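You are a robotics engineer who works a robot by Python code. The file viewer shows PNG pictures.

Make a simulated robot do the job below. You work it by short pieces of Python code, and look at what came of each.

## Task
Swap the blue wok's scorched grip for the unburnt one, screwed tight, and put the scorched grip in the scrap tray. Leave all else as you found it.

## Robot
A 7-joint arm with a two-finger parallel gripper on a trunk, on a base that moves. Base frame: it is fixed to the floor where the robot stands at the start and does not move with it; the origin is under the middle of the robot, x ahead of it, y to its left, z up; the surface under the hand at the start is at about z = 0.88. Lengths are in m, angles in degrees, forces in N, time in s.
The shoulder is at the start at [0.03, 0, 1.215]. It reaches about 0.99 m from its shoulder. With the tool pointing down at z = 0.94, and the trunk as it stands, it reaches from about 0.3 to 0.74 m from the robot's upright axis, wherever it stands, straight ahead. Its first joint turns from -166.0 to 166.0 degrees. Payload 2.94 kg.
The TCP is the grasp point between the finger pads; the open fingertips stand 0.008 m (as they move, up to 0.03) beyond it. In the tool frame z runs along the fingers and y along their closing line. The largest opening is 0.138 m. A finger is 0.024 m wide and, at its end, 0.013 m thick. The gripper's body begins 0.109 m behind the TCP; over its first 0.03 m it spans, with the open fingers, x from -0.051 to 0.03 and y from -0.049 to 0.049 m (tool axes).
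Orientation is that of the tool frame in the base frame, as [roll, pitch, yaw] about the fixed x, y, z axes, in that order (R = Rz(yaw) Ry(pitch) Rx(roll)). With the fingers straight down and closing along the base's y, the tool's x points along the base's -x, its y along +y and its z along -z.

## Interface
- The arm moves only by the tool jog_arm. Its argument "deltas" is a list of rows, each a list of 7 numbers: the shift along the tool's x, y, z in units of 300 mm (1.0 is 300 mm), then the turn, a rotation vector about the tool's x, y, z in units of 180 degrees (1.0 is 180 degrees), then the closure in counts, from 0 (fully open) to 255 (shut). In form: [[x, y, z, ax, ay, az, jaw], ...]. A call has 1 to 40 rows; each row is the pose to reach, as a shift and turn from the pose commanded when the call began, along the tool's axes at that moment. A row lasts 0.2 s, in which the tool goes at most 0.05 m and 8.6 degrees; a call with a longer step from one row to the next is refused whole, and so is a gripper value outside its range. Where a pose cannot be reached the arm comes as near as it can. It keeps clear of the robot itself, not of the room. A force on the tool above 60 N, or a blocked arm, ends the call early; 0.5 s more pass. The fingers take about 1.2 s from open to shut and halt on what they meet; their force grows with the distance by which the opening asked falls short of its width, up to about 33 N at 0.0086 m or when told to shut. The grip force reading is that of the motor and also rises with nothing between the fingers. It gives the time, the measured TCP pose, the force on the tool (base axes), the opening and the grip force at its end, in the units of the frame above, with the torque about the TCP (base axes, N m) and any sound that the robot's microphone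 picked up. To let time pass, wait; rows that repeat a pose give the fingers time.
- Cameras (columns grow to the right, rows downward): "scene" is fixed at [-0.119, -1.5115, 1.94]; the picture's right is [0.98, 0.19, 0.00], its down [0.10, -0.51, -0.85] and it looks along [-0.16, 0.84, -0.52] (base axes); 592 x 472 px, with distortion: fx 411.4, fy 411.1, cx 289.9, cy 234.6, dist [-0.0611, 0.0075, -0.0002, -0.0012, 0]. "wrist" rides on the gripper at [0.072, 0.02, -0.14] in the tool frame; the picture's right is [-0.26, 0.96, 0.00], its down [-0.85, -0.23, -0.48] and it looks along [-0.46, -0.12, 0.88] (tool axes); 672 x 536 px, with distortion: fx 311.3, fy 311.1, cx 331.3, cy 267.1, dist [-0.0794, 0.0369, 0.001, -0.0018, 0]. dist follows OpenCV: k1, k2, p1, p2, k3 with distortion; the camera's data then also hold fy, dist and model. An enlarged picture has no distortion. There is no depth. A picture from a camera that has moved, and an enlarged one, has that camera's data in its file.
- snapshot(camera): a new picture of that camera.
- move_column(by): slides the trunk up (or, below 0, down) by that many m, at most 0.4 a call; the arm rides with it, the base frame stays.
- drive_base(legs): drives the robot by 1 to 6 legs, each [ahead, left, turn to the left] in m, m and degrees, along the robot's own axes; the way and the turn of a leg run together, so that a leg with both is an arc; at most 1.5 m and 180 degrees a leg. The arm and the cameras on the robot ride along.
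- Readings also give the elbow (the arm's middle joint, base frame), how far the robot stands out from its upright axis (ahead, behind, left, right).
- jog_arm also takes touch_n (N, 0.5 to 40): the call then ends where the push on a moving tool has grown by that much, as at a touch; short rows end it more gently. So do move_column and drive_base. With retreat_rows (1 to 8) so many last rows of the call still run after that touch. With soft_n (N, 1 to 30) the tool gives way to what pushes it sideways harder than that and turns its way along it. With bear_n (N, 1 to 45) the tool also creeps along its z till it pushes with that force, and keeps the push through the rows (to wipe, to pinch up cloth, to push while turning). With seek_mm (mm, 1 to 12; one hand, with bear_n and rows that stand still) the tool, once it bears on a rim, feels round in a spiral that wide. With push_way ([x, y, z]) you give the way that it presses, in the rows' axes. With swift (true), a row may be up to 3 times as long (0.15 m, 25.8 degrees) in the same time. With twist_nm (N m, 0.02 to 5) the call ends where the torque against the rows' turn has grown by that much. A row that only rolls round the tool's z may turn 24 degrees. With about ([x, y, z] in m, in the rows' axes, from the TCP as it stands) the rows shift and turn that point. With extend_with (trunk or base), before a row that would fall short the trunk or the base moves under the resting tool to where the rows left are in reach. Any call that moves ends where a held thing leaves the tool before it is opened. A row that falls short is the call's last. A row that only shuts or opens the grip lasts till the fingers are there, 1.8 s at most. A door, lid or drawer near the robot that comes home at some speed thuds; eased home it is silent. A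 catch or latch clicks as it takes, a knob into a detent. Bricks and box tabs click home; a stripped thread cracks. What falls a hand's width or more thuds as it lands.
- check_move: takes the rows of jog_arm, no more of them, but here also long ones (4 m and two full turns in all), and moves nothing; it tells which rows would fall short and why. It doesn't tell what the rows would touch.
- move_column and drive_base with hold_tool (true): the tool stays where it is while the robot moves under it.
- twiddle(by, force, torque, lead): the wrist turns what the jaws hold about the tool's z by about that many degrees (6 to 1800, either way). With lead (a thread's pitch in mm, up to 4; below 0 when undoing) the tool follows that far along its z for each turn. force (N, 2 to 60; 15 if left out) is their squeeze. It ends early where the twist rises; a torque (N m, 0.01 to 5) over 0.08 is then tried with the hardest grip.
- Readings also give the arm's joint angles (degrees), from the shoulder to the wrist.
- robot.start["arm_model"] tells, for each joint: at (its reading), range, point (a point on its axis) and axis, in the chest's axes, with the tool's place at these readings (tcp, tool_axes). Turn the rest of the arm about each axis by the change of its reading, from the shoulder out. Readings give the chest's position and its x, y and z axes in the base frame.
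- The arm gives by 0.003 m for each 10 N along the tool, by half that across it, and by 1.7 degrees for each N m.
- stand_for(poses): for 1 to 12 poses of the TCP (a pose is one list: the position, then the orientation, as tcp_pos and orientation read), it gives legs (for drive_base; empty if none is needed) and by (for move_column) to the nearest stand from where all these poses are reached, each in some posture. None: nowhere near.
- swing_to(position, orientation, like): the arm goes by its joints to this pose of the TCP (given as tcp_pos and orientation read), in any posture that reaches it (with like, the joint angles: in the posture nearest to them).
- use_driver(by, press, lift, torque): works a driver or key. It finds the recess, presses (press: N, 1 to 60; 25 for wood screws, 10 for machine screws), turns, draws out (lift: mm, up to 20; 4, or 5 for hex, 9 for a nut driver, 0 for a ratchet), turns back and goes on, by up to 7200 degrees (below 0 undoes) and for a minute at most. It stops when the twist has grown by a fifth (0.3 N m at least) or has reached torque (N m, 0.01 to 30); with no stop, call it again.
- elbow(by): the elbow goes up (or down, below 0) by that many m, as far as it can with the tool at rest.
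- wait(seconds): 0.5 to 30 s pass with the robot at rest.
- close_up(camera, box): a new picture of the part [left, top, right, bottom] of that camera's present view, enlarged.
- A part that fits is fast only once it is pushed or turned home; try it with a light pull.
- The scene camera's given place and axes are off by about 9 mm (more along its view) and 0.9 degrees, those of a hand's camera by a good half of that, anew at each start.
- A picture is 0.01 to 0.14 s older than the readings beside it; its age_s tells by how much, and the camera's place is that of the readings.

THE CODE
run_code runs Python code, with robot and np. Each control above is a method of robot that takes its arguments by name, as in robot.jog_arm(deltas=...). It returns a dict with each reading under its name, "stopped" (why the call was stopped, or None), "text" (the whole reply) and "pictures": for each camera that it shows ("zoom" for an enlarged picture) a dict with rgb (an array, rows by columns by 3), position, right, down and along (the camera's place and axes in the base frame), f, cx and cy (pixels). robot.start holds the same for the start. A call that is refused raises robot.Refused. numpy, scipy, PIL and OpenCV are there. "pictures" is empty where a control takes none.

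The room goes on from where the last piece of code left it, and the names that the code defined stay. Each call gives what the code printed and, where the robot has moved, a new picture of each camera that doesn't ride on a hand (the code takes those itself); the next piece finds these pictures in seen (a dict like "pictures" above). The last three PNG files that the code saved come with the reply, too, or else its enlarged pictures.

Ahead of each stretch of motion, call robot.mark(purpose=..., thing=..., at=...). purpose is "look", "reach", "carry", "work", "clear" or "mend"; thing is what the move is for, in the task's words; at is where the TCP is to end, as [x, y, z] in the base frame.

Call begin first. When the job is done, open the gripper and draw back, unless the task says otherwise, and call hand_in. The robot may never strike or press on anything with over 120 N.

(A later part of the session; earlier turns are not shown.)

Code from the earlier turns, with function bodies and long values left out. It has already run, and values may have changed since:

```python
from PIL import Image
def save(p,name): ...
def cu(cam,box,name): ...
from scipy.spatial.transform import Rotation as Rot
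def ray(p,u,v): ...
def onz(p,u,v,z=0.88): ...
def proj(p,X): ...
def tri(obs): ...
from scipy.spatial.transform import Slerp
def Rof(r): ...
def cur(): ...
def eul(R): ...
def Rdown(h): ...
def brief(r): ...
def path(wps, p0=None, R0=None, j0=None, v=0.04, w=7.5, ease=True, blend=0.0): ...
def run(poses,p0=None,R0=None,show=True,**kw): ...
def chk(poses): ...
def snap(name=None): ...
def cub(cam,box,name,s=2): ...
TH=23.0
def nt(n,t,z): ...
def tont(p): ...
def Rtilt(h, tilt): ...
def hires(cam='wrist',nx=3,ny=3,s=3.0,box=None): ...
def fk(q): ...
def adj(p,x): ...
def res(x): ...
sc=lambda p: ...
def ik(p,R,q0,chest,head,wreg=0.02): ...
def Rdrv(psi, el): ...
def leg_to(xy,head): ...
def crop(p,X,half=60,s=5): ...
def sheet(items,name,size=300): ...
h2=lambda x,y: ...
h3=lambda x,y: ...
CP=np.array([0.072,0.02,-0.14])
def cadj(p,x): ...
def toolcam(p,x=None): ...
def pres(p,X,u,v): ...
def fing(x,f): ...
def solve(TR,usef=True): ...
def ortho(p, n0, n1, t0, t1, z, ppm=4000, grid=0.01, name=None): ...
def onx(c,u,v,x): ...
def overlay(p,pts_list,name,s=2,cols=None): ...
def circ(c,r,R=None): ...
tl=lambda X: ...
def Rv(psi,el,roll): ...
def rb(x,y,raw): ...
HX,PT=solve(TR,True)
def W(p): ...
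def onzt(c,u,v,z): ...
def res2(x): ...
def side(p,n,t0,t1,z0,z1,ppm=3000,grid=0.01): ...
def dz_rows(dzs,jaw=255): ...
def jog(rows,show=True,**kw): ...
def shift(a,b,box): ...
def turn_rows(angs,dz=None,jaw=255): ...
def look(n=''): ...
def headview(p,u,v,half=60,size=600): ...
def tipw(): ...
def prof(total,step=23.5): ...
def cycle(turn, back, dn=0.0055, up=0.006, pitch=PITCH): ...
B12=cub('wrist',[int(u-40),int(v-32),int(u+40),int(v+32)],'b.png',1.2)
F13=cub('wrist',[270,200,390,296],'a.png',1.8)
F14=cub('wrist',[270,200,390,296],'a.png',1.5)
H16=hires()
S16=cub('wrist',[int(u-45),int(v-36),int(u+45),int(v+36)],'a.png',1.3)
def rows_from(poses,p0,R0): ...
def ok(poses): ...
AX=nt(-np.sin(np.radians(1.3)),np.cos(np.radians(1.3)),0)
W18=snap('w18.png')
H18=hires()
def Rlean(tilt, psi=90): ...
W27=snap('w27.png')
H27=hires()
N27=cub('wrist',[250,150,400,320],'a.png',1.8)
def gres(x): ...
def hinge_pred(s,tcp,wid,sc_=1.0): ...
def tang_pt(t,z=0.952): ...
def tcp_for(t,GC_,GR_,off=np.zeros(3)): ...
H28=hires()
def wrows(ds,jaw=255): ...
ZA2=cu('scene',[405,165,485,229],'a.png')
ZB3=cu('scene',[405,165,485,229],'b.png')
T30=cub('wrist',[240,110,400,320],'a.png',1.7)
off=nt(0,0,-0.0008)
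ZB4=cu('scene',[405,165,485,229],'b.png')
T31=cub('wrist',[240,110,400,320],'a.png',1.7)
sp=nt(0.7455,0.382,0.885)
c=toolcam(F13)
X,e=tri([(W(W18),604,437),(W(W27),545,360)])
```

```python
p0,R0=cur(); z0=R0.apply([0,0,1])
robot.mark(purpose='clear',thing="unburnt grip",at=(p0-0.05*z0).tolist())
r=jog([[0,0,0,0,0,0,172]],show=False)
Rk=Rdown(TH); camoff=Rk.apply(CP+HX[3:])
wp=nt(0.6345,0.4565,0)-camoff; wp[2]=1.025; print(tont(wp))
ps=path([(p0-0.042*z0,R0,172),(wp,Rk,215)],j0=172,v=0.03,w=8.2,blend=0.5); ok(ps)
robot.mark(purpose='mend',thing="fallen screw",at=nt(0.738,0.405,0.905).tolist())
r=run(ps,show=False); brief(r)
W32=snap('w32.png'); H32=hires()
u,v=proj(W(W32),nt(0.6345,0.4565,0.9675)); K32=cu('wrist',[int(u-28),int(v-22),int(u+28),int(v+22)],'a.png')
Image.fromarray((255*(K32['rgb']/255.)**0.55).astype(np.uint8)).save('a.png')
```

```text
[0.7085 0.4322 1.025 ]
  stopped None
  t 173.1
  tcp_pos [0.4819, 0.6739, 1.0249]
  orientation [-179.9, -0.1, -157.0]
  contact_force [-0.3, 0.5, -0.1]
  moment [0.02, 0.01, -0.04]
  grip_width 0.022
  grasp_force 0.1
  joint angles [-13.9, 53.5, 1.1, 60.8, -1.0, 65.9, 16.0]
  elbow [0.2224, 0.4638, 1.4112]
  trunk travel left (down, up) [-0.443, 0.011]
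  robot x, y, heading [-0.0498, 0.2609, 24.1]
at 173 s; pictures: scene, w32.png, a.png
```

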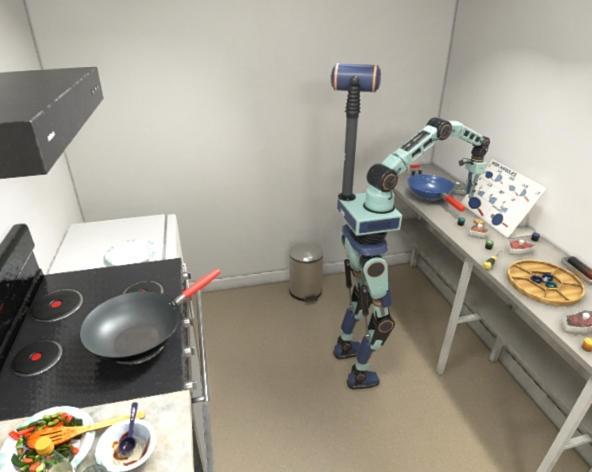

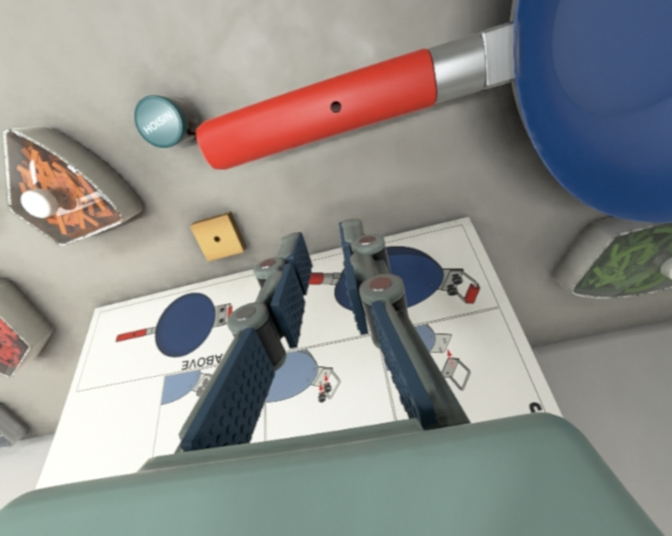

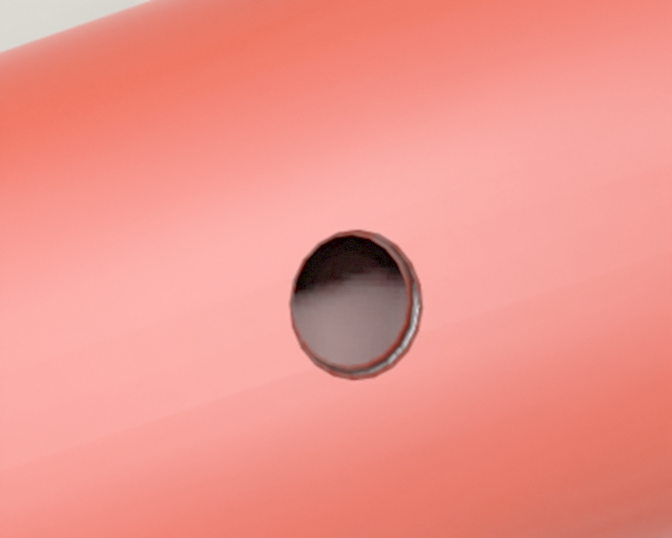

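```python
HOLE=onz(W(K32),356,304,0.9675); print('hole',tont(HOLE), np.linalg.norm(onz(W(K32),290,304,0.9675)-onz(W(K32),423,304,0.9675)))
HEAD=nt(0.7436,0.3893,0.8855); RP=Rdrv(-70.5,45); HT=np.array([-0.0082,0,0.0212])
PP=HEAD-RP.apply(HT); print('tcp',tont(PP))
for nm,q in [('body corner',[-0.03,0.049,-0.109]),('body corner',[-0.03,-0.049,-0.109]),('body corner2',[-0.03,0.049,-0.17]),('box',[-0.051,0.022,-0.11]),('box',[-0.051,0.022,-0.16]),('C1 outer',[-0.012,-0.02,0.025]),('C2 outer',[0.012,-0.02,0.025]),('cam',[0.09,-0.0,-0.13])]:
    print(nm,tont(PP+RP.apply(q)))
pre=PP+[0,0,0.03]+nt(-0.003,0,0)
ps=path([(pre+nt(-0.012,0.005,0.05),Rdown(TH+95)*Rot.from_euler('y',30,degrees=True),226),(pre,RP,226)],v=0.025,w=8,blend=0.7); ok(ps)
print([np.round(tont(R.apply([0,0,1])),2) for p,R,j in ps[::4]])
```

```text
hole [0.6357 0.4571 0.9675] 0.006640087881208307
tcp [0.7405 0.398  0.9063]
body corner [0.6615 0.4743 0.9622]
body corner [0.7539 0.507  0.9622]
body corner2 [0.6471 0.5149 1.0053]
box [0.6818 0.4979 0.948 ]
box [0.67   0.5313 0.9834]
C1 outer [0.7625 0.396  0.8801]
C2 outer [0.7681 0.38   0.8971]
cam [0.7311 0.4246 1.0619]
[array([-0.02, -0.02, -1.  ]), array([-0.09, -0.18, -0.98]), array([-0.07, -0.36, -0.93]), array([ 0.03, -0.49, -0.87]), array([ 0.24, -0.67, -0.71])]
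at 173 s; pictures: scene
```

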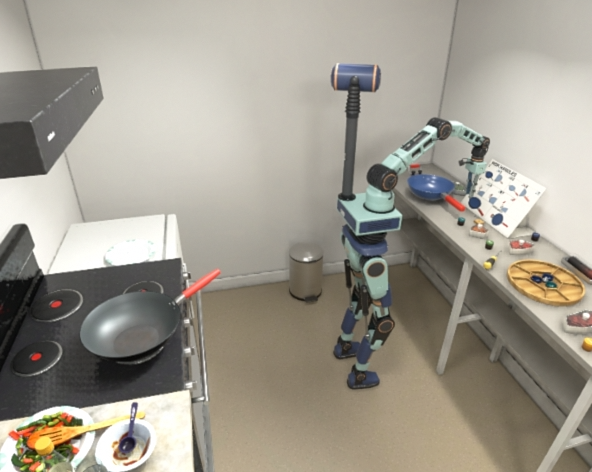

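```python
robot.mark(purpose='mend',thing="fallen screw",at=pre.tolist())
r=run(ps,show=False); brief(r); print(tont(cur()[0]),tont(pre))
W33=snap('w33.png')
u,v=proj(W(W33),nt(0.7455,0.382,0.885)); K33=cub('wrist',[int(u-50),int(v-45),int(u+50),int(v+35)],'a.png',1.5)
S33=cub('scene',[440,170,510,226],'b.png',1.7)
```

```text
stopped None
  t 176.9
  tcp_pos [0.5239, 0.6544, 0.9391]
  orientation [-179.7, -45.0, -47.6]
  contact_force [-0.4, 0.0, -0.8]
  moment [0.02, -0.01, -0.01]
  grip_width 0.016
  grasp_force 0.1
  joint angles [-29.5, 73.1, -4.8, 50.4, -42.3, 71.1, -61.0]
  elbow [0.1932, 0.5576, 1.2966]
  trunk travel left (down, up) [-0.443, 0.011]
  robot x, y, heading [-0.0498, 0.2609, 24.1]
[0.7379 0.3977 0.9391] [0.7375 0.398  0.9363]
at 177 s; pictures: scene, w33.png, a.png, b.png
```

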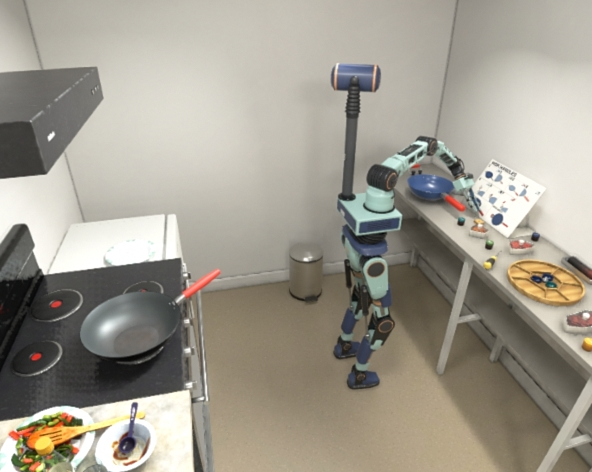

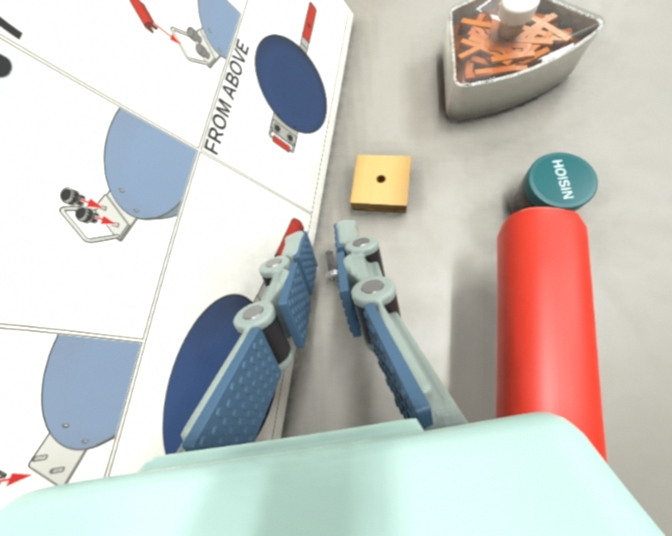

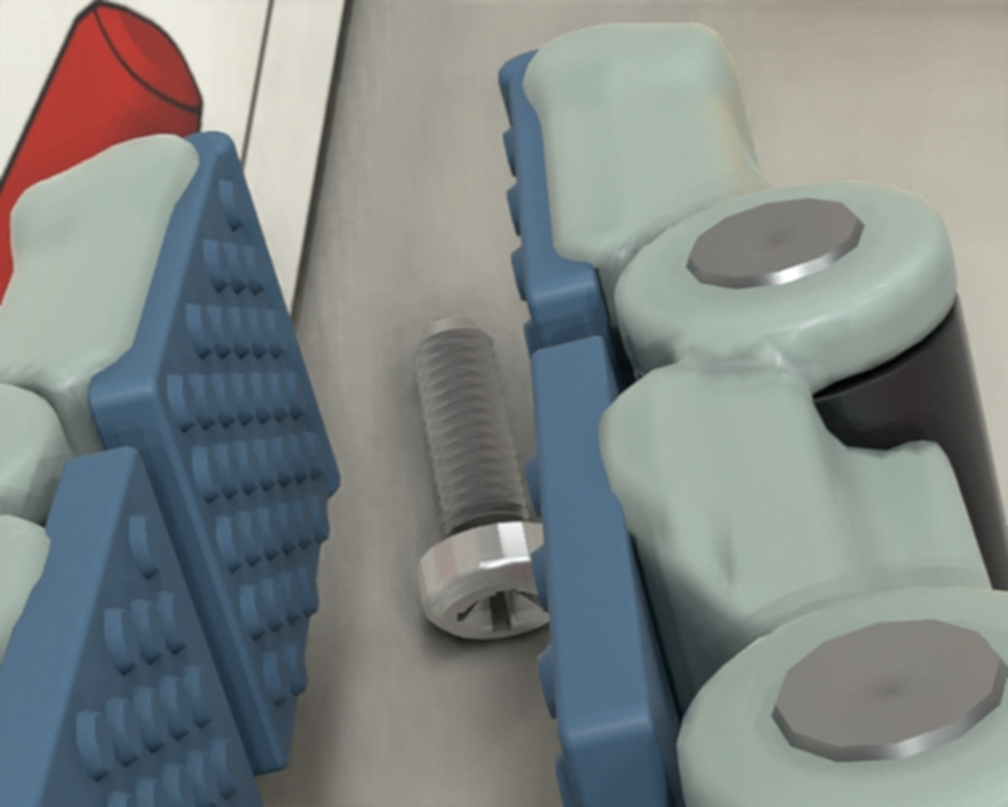

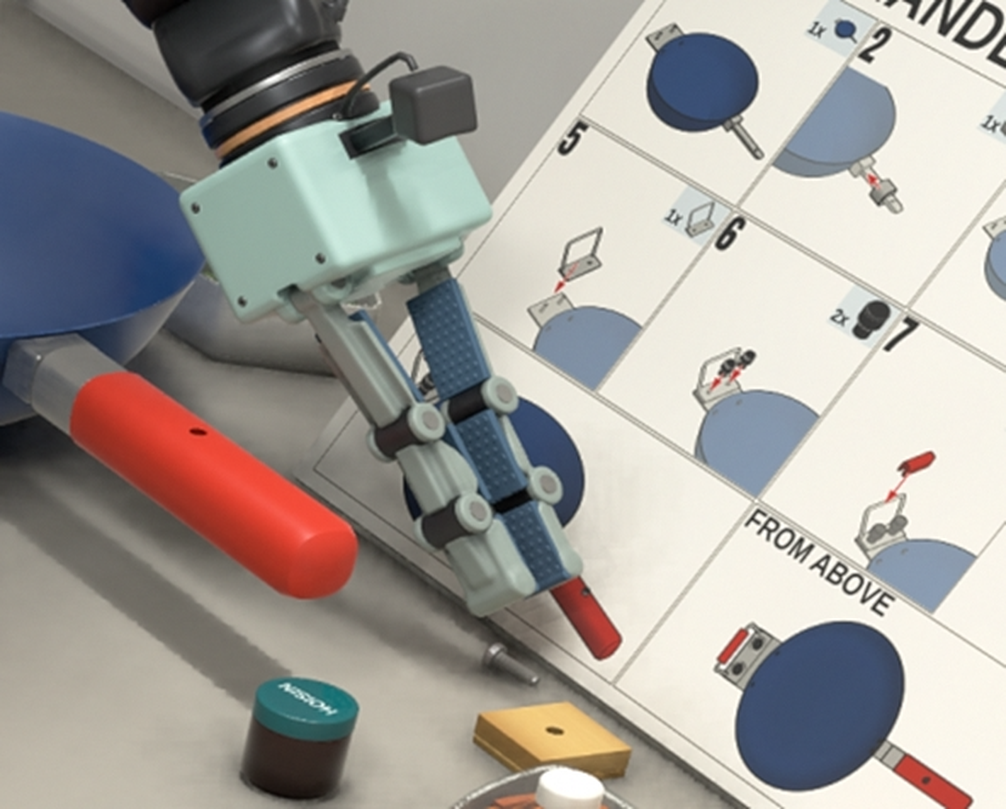

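```python
def screw_model(head,d):
    d=np.array(d)/np.linalg.norm(d); R=Rot.align_vectors([d],[[0,0,1]])[0]
    return [circ(head-0.0013*d,0.00545,R),circ(head+0.0013*d,0.00545,R),circ(head+0.0173*d,0.003,R),[head-0.0025*d,head+0.0193*d]]
def sdir(psi,el=8): return nt(np.cos(np.radians(psi))*np.cos(np.radians(el)),np.sin(np.radians(psi))*np.cos(np.radians(el)),-np.sin(np.radians(el)))
w=W(K33)
print('head',tont(onz(w,493/1.5,578/1.5,0.8855)),'left rim',tont(onz(w,420/1.5,585/1.5,0.8855)),'tip',tont(onz(w,453/1.5,342/1.5,0.8832)),'shank',tont(onz(w,487/1.5,520/1.5,0.8848)),'board',tont(onz(w,349/1.5,3/1.5,0.882)),tont(onz(w,296/1.5,310/1.5,0.882)))
overlay(w,screw_model(HEAD,sdir(-70.5)),'a.png',1.5);
```

```text
head [0.7452 0.3907 0.8855] left rim [0.7503 0.3918 0.8855] tip [0.7515 0.3731 0.8832] shank [0.7465 0.3864 0.8848] board [0.7642 0.3469 0.882 ] [0.764  0.3715 0.882 ]
at 177 s; pictures: a.png
```

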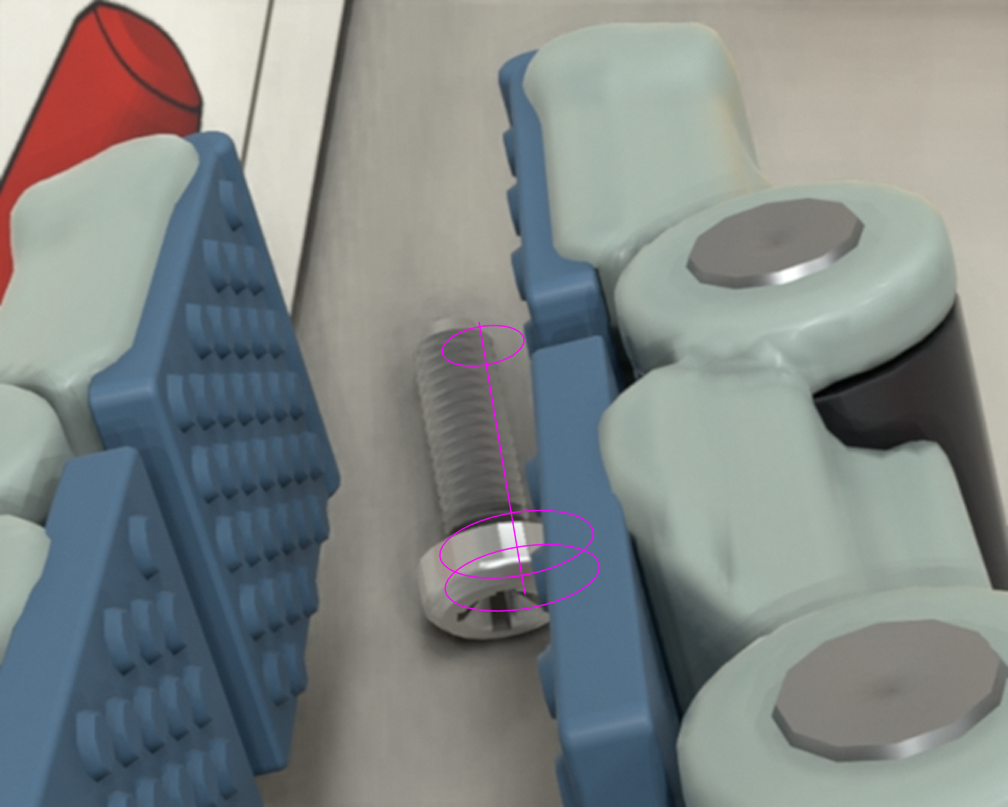

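```python
HEAD=nt(0.7452,0.3907,0.8855)-0.0011*nt(0.943,0.334,0)
PP=HEAD-RP.apply(HT)
p0,R0=cur()
ps=[(PP+[0,0,dz]+nt(-0.00003,0,0)*dz*1000,RP,226) for dz in (0.026,0.021,0.016,0.011,0.007,0.004,0.002,0.0,-0.0015,-0.003,-0.0045)]
robot.mark(purpose='mend',thing="fallen screw",at=PP.tolist())
r=run(ps,touch_n=2.2,show=False); brief(r); print(tont(cur()[0]),tont(PP))
K34=cub('wrist',[280,210,380,290],'a.png',1.5)
S34=cub('scene',[462,202,492,226],'b.png',1.5)
```

```text
stopped stopped in row 7: the force on the tool changed by as much as was asked; the commanded pose now lies on the row's line, as far along as the tool got
  t 178.8
  tcp_pos [0.5262, 0.656, 0.9148]
  orientation [179.8, -45.2, -47.4]
  contact_force [-0.8, -0.1, -0.4]
  moment [-0.02, -0.03, -0.01]
  grip_width 0.016
  grasp_force 0.1
  joint angles [-29.4, 77.4, -4.9, 46.1, -42.2, 71.7, -61.1]
  elbow [0.1943, 0.5627, 1.2654]
  trunk travel left (down, up) [-0.443, 0.011]
  robot x, y, heading [-0.0498, 0.2609, 24.1]
[0.7407 0.3982 0.9148] [0.7411 0.399  0.9063]
at 179 s; pictures: scene, a.png, b.png
```

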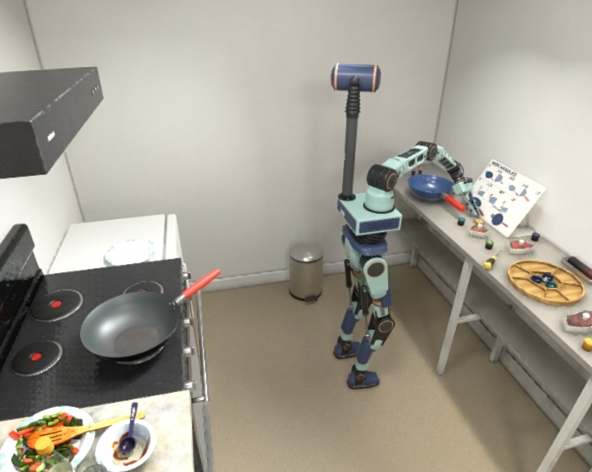

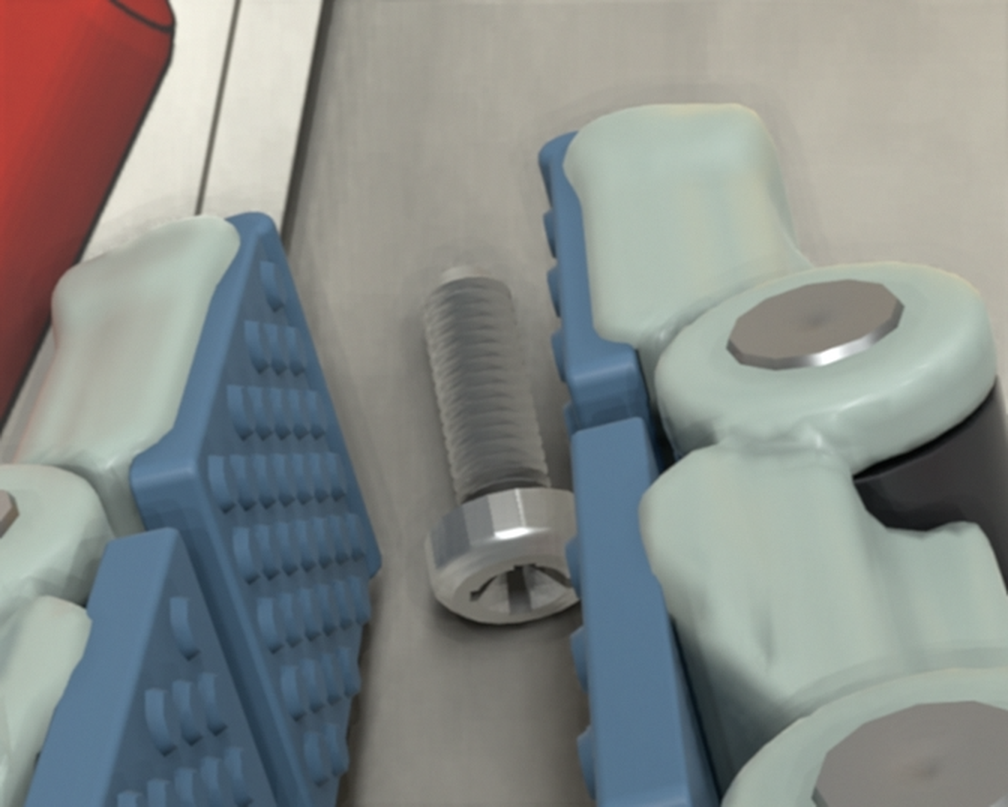

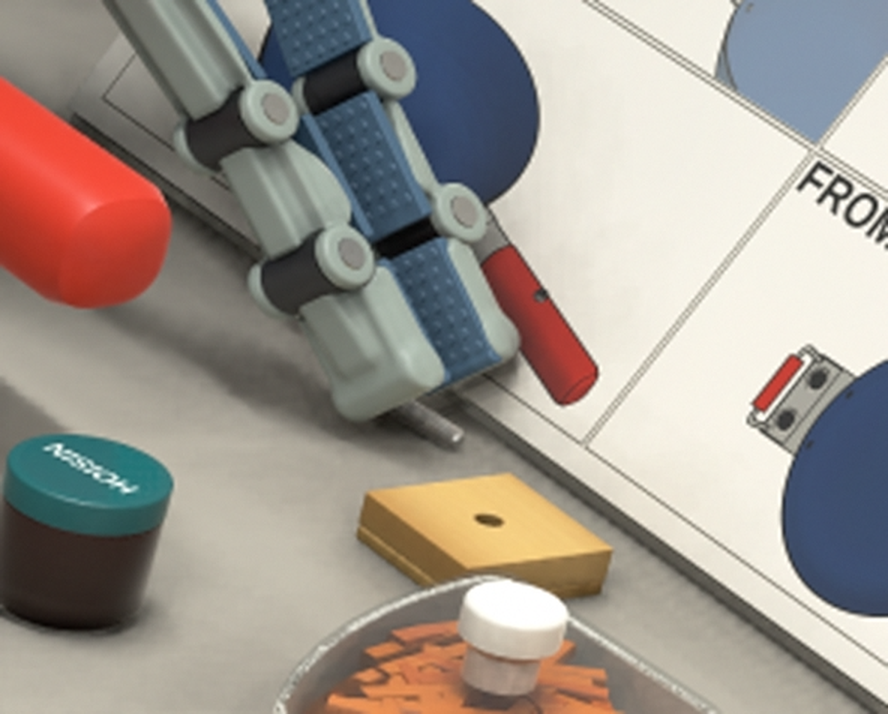

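```python
w=W(K34); p0,R0=cur()
hd=onz(w,512/1.5,555/1.5,0.8855); print('head',tont(hd),'tool',R0.inv().apply(hd-p0),'left rim',R0.inv().apply(onz(w,427/1.5,562/1.5,0.8855)-p0),'tip',tont(onz(w,467/1.5,296/1.5,0.8832)))
print('tri',tont(tri([(w,518/1.5,590/1.5),(W(S16),353/1.3,325/1.3)])[0]),tont(tri([(W(K33),500/1.5,608/1.5),(W(S16),353/1.3,325/1.3)])[0]))
print('board',tont(onz(w,328/1.5,3/1.5,0.882)),tont(onz(w,286/1.5,230/1.5,0.882)))
for nm,q in [('C1 far outer',[-0.012,-0.021,0.025]),('C1 near inner',[-0.012,0.008,0.025]),('C2 far outer',[0.012,-0.021,0.025]),('hinge far',[-0.012,-0.030,-0.012]),('body corner',[-0.03,0.049,-0.109])]: print(nm,tont(p0+R0.apply(q)))
ZB5=cu('scene',[405,165,485,229],'b.png'); print('wok shift',shift(ZB4,ZB5,[20,0,200,260]),'grip',shift(ZB4,ZB5,[395,300,445,350]))
print(robot.wait(seconds=0.5)['text'].split('joint angles')[0])
```

```text
head [0.7448 0.3896 0.8855] tool [-0.0141 -0.0011  0.0274] left rim [-0.0135 -0.0064  0.0279] tip [0.7511 0.3722 0.8832]
tri [0.7422 0.3927 0.8902] [0.7416 0.394  0.8929]
board [0.7644 0.3518 0.882 ] [0.7644 0.3682 0.882 ]
C1 far outer [0.7635 0.3965 0.8886]
C1 near inner [0.7362 0.3868 0.8887]
C2 far outer [0.7692 0.3805 0.9056]
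hinge far [0.7633 0.4242 0.9147]
body corner [0.6618 0.4748 0.9704]
wok shift [0.2822 0.2217] grip [-0.4381  1.9288]
t: 179.3
tcp_pos: [0.5267, 0.6566, 0.9136]
orientation: [179.8, -45.2, -47.4]
contact_force: [-0.5, 0.5, 0.2]
mean force: [-0.48, 0.18, 0.67]
moment: [-0.02, 0.0, 0.0]
grip_width: 0.016
grasp_force: 0.0
at 179 s; pictures: scene, b.png
```

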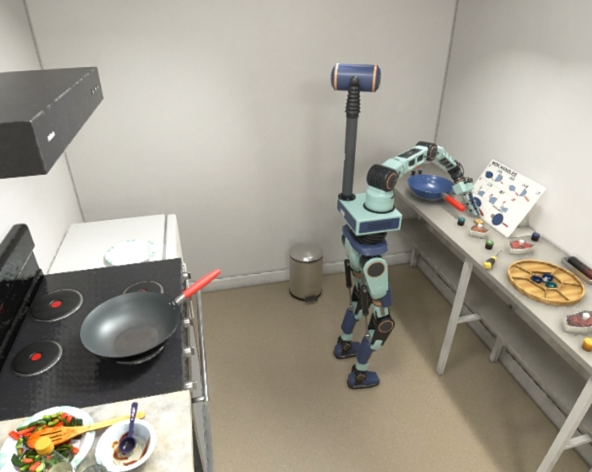

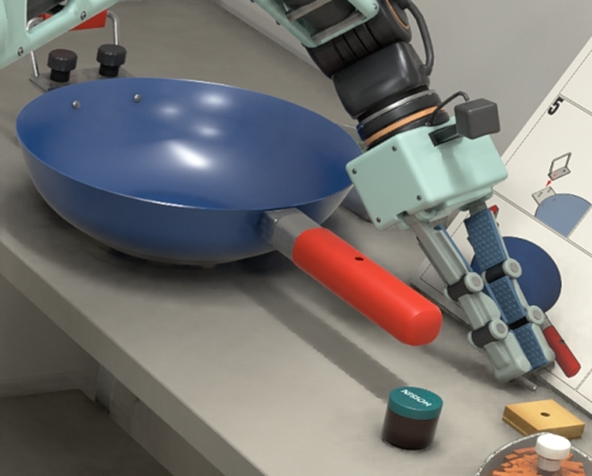

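```python
w=W(B12)
for top,bot in [((190,214),(165,157)),((565,132),(526,76))]:
    X=onz(w,top[0]/1.2,top[1]/1.2,0.8945)
    zz=np.arange(0.875,0.89,0.0002); e=[np.linalg.norm(proj(w,[X[0],X[1],z])*1.2-bot) for z in zz]; print('block bottom',zz[np.argmin(e)],min(e))
print('block hole',tont(tri([(W(B12),395/1.2,323/1.2),(W(W33),381,179),(W(W32),217,239),(W(N27),1157/1.8,292/1.8)])[0]))
K35=cub('wrist',[280,210,380,290],'a.png',1.5)
S35=cub('scene',[468,208,488,224],'b.png',1.6)
p0,R0=cur()
overlay(sc(S35),[[p0+R0.apply(q) for q in ([-0.012,0.008,0.025],[0.012,0.008,0.025],[0.012,0.008,-0.008])],[p0+R0.apply(q) for q in ([-0.012,-0.008,0.025],[0.012,-0.008,0.025],[0.012,-0.008,-0.008])],[p0+R0.apply(q) for q in ([-0.012,0.021,0.025],[0.012,0.021,0.025])]]+screw_model(nt(0.7448,0.3896,0.8855),sdir(-70.3)),'b.png',1.8);
```

```text
block bottom 0.8831999999999991 0.7266065481636717
block bottom 0.8827999999999991 2.018768213092548
block hole [0.7192 0.3164 0.8925]
at 179 s; pictures: a.png, b.png
```

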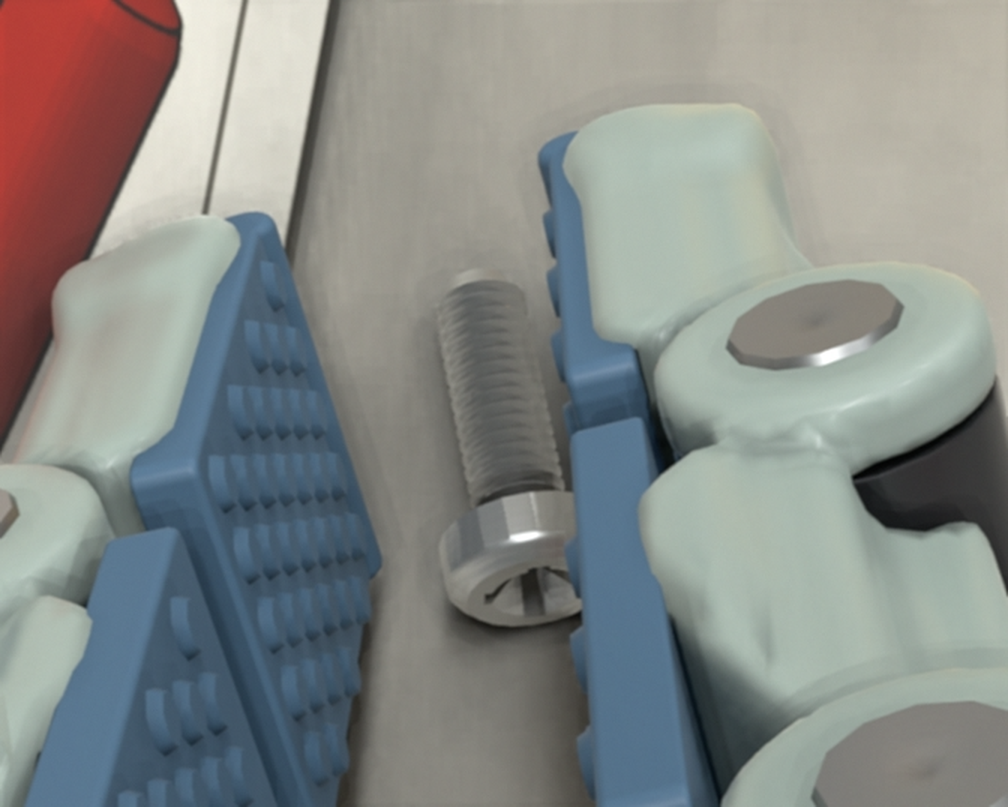

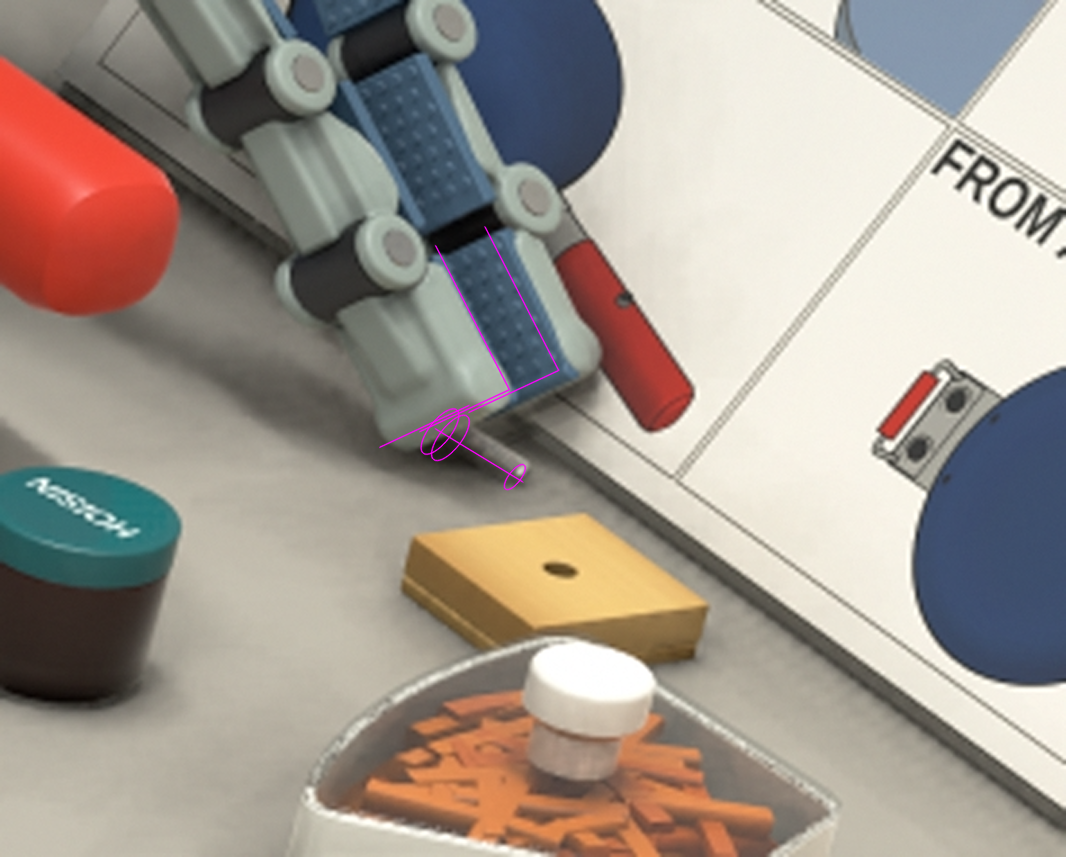

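```python
w=W(K35); p0,R0=cur()
hd=onz(w,526/1.5,557/1.5,0.888); print('head',tont(hd),'tool',R0.inv().apply(hd-p0),'left rim',R0.inv().apply(onz(w,441/1.5,563/1.5,0.888)-p0))
ht=R0.inv().apply(hd-p0)
d=R0.apply(ht-np.array([-0.0082,-0.0012,0.0212])); print('needed',tont(d))
dh=np.r_[d[:2],0]
r=jog(wrows([dh+[0,0,-z] for z in (0.0005,0.0015,0.0025,0.0035,0.0045,0.0055,0.0065,0.0072)],jaw=226),touch_n=3.5); print(tont(cur()[0]))
K36=cub('wrist',[280,210,380,290],'a.png',1.5)
S36=cub('scene',[468,208,488,224],'b.png',1.6)
```

```text
head [0.744  0.3905 0.888 ] tool [-0.0131 -0.0006  0.0249] left rim [-0.0125 -0.0058  0.0255]
needed [-0.0009  0.0006 -0.006 ]
t: 181.5
tcp_pos: [0.5256, 0.6569, 0.9084]
orientation: [179.8, -45.3, -47.4]
contact_force: [-1.0, -0.6, 1.6]
moment: [-0.03, -0.01, -0.01]
grip_width: 0.0156
grasp_force: 0.1

[0.7405 0.3993 0.9084]
at 181 s; pictures: scene, a.png, b.png
```

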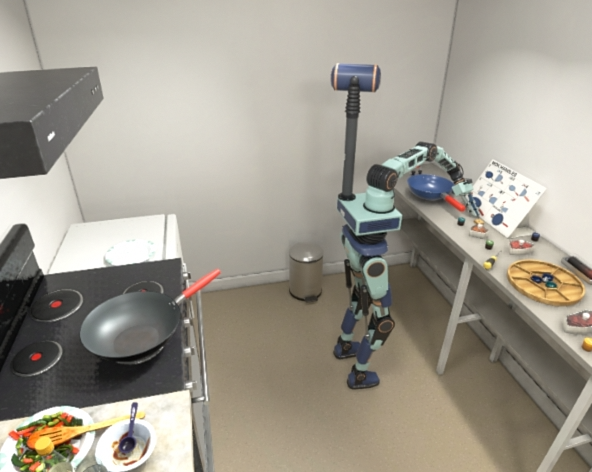

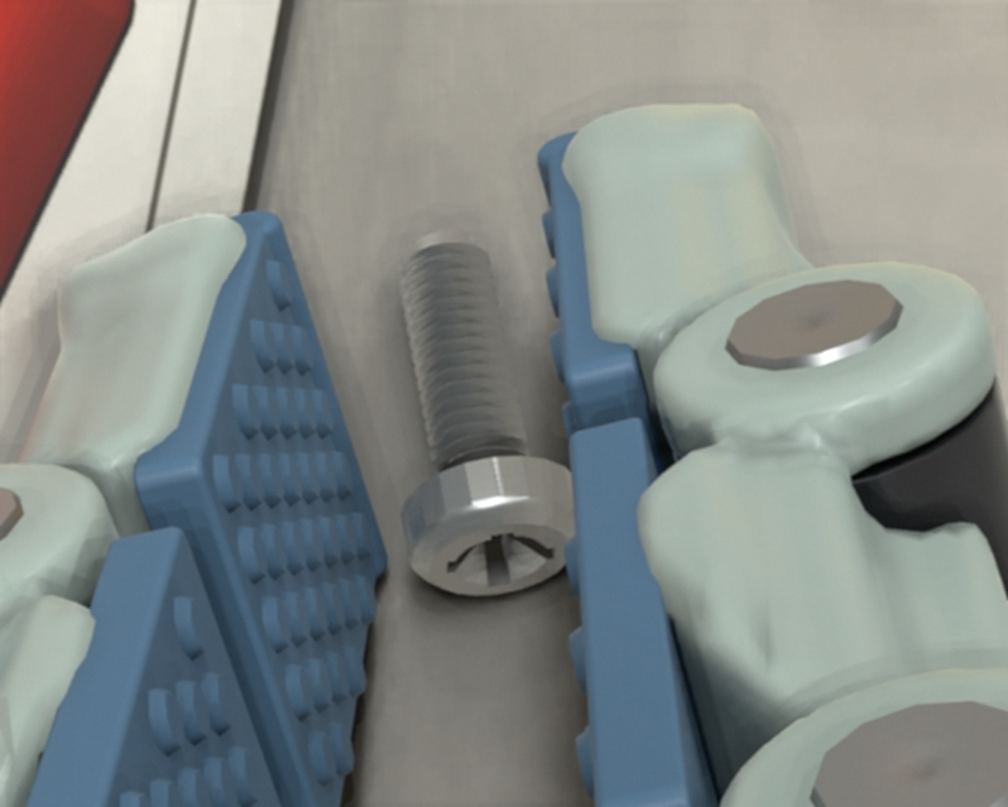

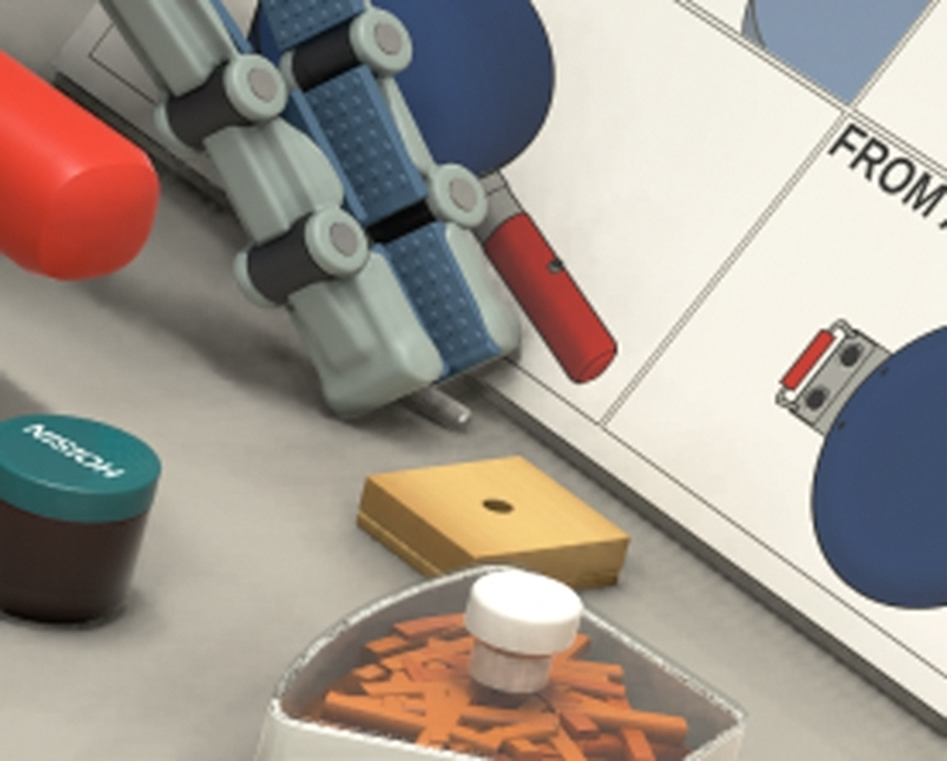

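```python
w=W(K36); p0,R0=cur()
for z in (0.886,0.888):
    hd=onz(w,489/1.5,525/1.5,z); print(z,'head tool',R0.inv().apply(hd-p0),'left rim',R0.inv().apply(onz(w,402/1.5,532/1.5,z)-p0))
r=jog([[0,0,0,0,0,0,240]]); 
K37=cub('wrist',[280,210,380,290],'a.png',1.5)
```

```text
0.886 head tool [-0.0083 -0.0002  0.0234] left rim [-0.0078 -0.0055  0.024 ]
0.888 head tool [-0.0074  0.0001  0.0215] left rim [-0.0068 -0.0052  0.0221]
t: 182.2
tcp_pos: [0.5261, 0.6574, 0.9081]
orientation: [179.8, -45.3, -47.4]
contact_force: [-0.4, -0.7, 0.8]
mean force: [-0.6, -0.25, 0.38]
moment: [0.01, -0.01, -0.01]
grip_width: 0.011
grasp_force: 8.6
at 182 s; pictures: scene, a.png
```

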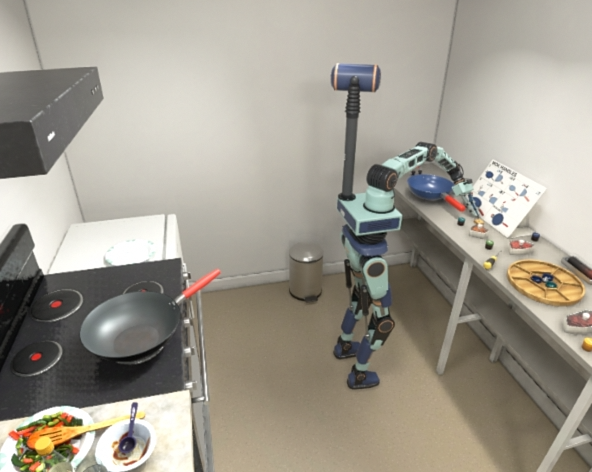

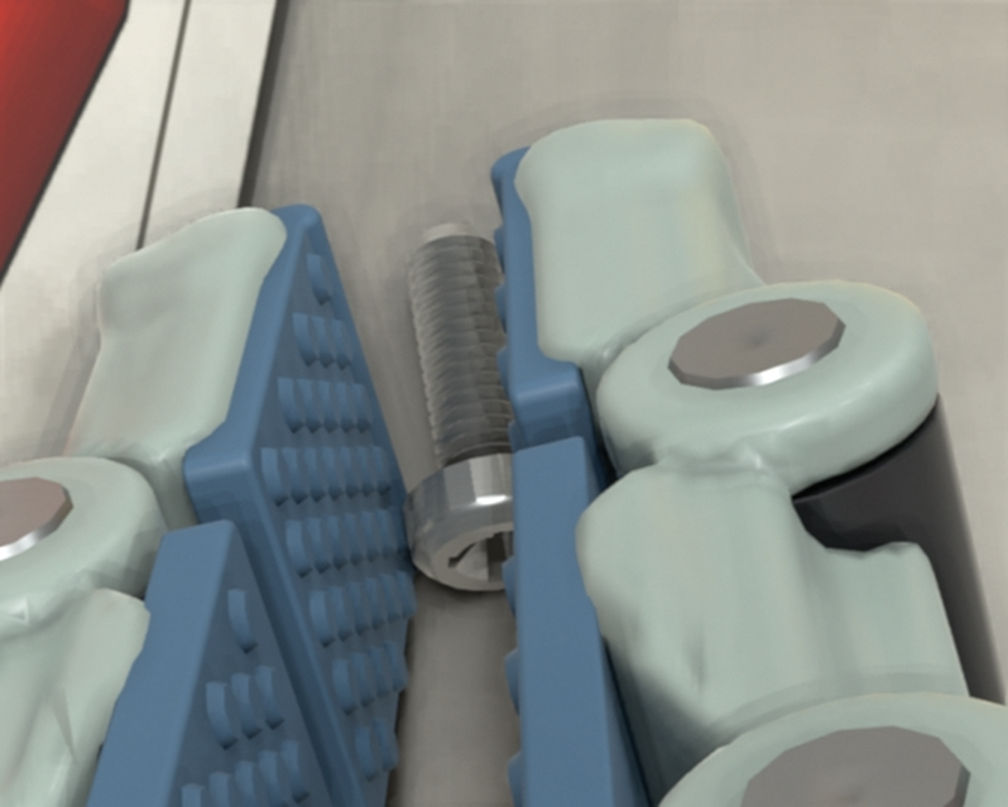

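```python
robot.mark(purpose='mend',thing="fallen screw",at=(HOLE+[0,0,0.045]).tolist())
r=jog(wrows([nt(-0.15*z,0,z) for z in (0.002,0.005,0.009,0.014,0.02)],jaw=240))
K38=cub('wrist',[280,210,380,290],'a.png',1.5)
print(shift(K37,K38,[278,290,335,390]),shift(K37,K38,[280,170,325,280]))
```

```text
t: 183.7
tcp_pos: [0.5222, 0.6555, 0.929]
orientation: [179.8, -45.2, -47.4]
contact_force: [-0.6, 0.2, -0.2]
moment: [0.01, 0.0, 0.0]
grip_width: 0.011
grasp_force: 8.1

[ 1.4195 -0.2483] [ 0.2017 -1.063 ]
at 184 s; pictures: scene, a.png
```

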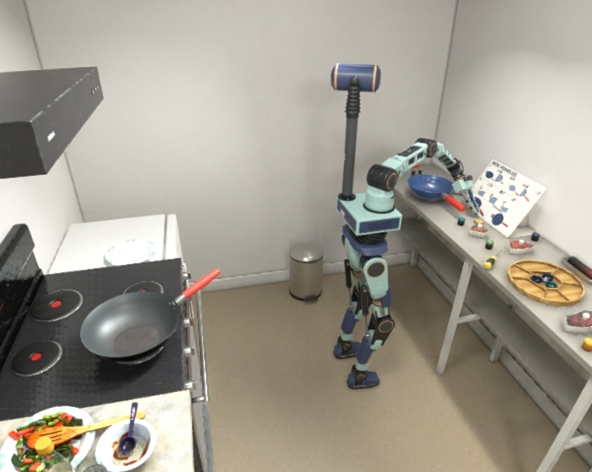

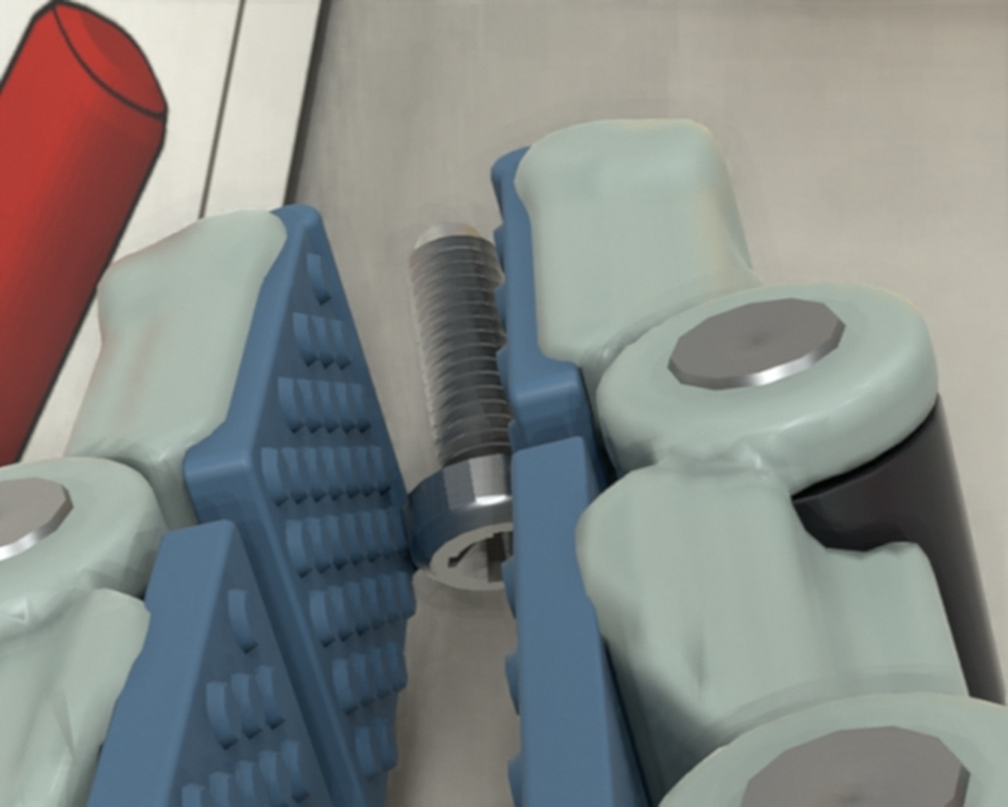

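```python
p0,R0=cur()
DT=R0.inv().apply(sdir(-70.3,8)); HT2=np.array([-0.0074,0,0.0215]); STIP=HT2+0.0195*DT; print(DT,STIP)
ang=np.degrees(np.arctan2(DT[0],DT[2])); RI=Rtilt(TH+1.3,ang); print(ang,RI.apply(DT))
PI_=HOLE+[0,0,0.005]-RI.apply(STIP); print(tont(PI_))
Rm=Slerp([0,1],Rot.concatenate([R0,RI]))
ps=path([(p0+nt(-0.015,0.005,0.09),Rm(0.3),240),(PI_+[0,0,0.025],Rm(0.93),240),(PI_,RI,240)],v=0.022,w=7,blend=0.8); ok(ps)
print([np.round(tont(p+R.apply(STIP)),3) for p,R,j in ps[::2]])
```

```text
[ 0.599  -0.0045  0.8007] [ 0.0043 -0.0001  0.0371]
36.80036247146544 [ 0.0019 -0.0041 -1.    ]
[0.6169 0.4568 1.0048]
[array([0.744, 0.373, 0.915]), array([0.737, 0.377, 0.944]), array([0.731, 0.382, 0.973]), array([0.719, 0.39 , 0.988]), array([0.702, 0.403, 0.988]), array([0.685, 0.415, 0.989]), array([0.67 , 0.428, 0.99 ]), array([0.654, 0.44 , 0.992]), array([0.639, 0.452, 0.995]), array([0.635, 0.457, 0.979])]
at 184 s; pictures: scene
```

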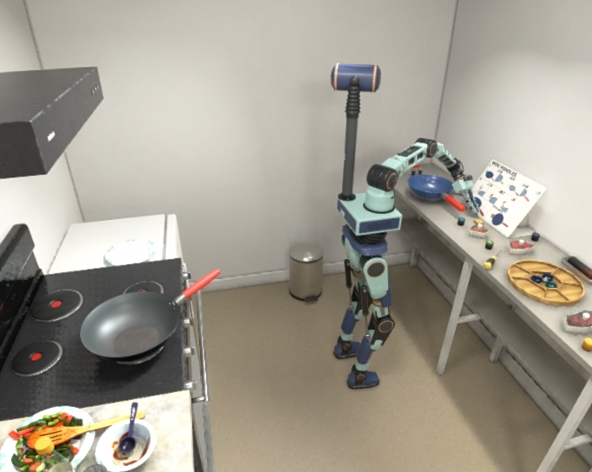

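```python
PI_=HOLE+[0,0,0.007]-RI.apply(STIP)
ps=path([(p0+nt(-0.015,0.005,0.09),Rm(0.3),240),(PI_+[0,0,0.025],Rm(0.93),240),(PI_,RI,240)],v=0.022,w=7,blend=0.8)
robot.mark(purpose='carry',thing="screw",at=PI_.tolist())
r=run(ps,show=False); brief(r); print(tont(cur()[0]),tont(PI_))
K39=cub('wrist',[285,195,385,275],'a.png',1.5)
S39=cub('scene',[440,184,464,203],'b.png',1.6)
p0,R0=cur(); print(proj(W(K39),HOLE)*1.5,proj(W(K39),p0+R0.apply(STIP))*1.5,proj(sc(S39),HOLE)*1.6,proj(sc(S39),p0+R0.apply(STIP))*1.6)
```

```text
stopped None
  t 188.2
  tcp_pos [0.3904, 0.661, 1.0072]
  orientation [-179.9, 36.7, -155.7]
  contact_force [-0.1, -0.2, 0.3]
  moment [-0.02, 0.03, 0.0]
  grip_width 0.011
  grasp_force 8.7
  joint angles [-55.0, 35.8, -33.9, 120.0, -10.1, -3.2, 42.1]
  elbow [0.0453, 0.4991, 1.4994]
  trunk travel left (down, up) [-0.443, 0.011]
  robot x, y, heading [-0.0498, 0.2609, 24.1]
[0.6176 0.4559 1.0072] [0.6169 0.4568 1.0068]
[372.717  263.7571] [376.2567 371.2221] [514.5028 530.8943] [525.5269 503.4389]
at 188 s; pictures: scene, a.png, b.png
```

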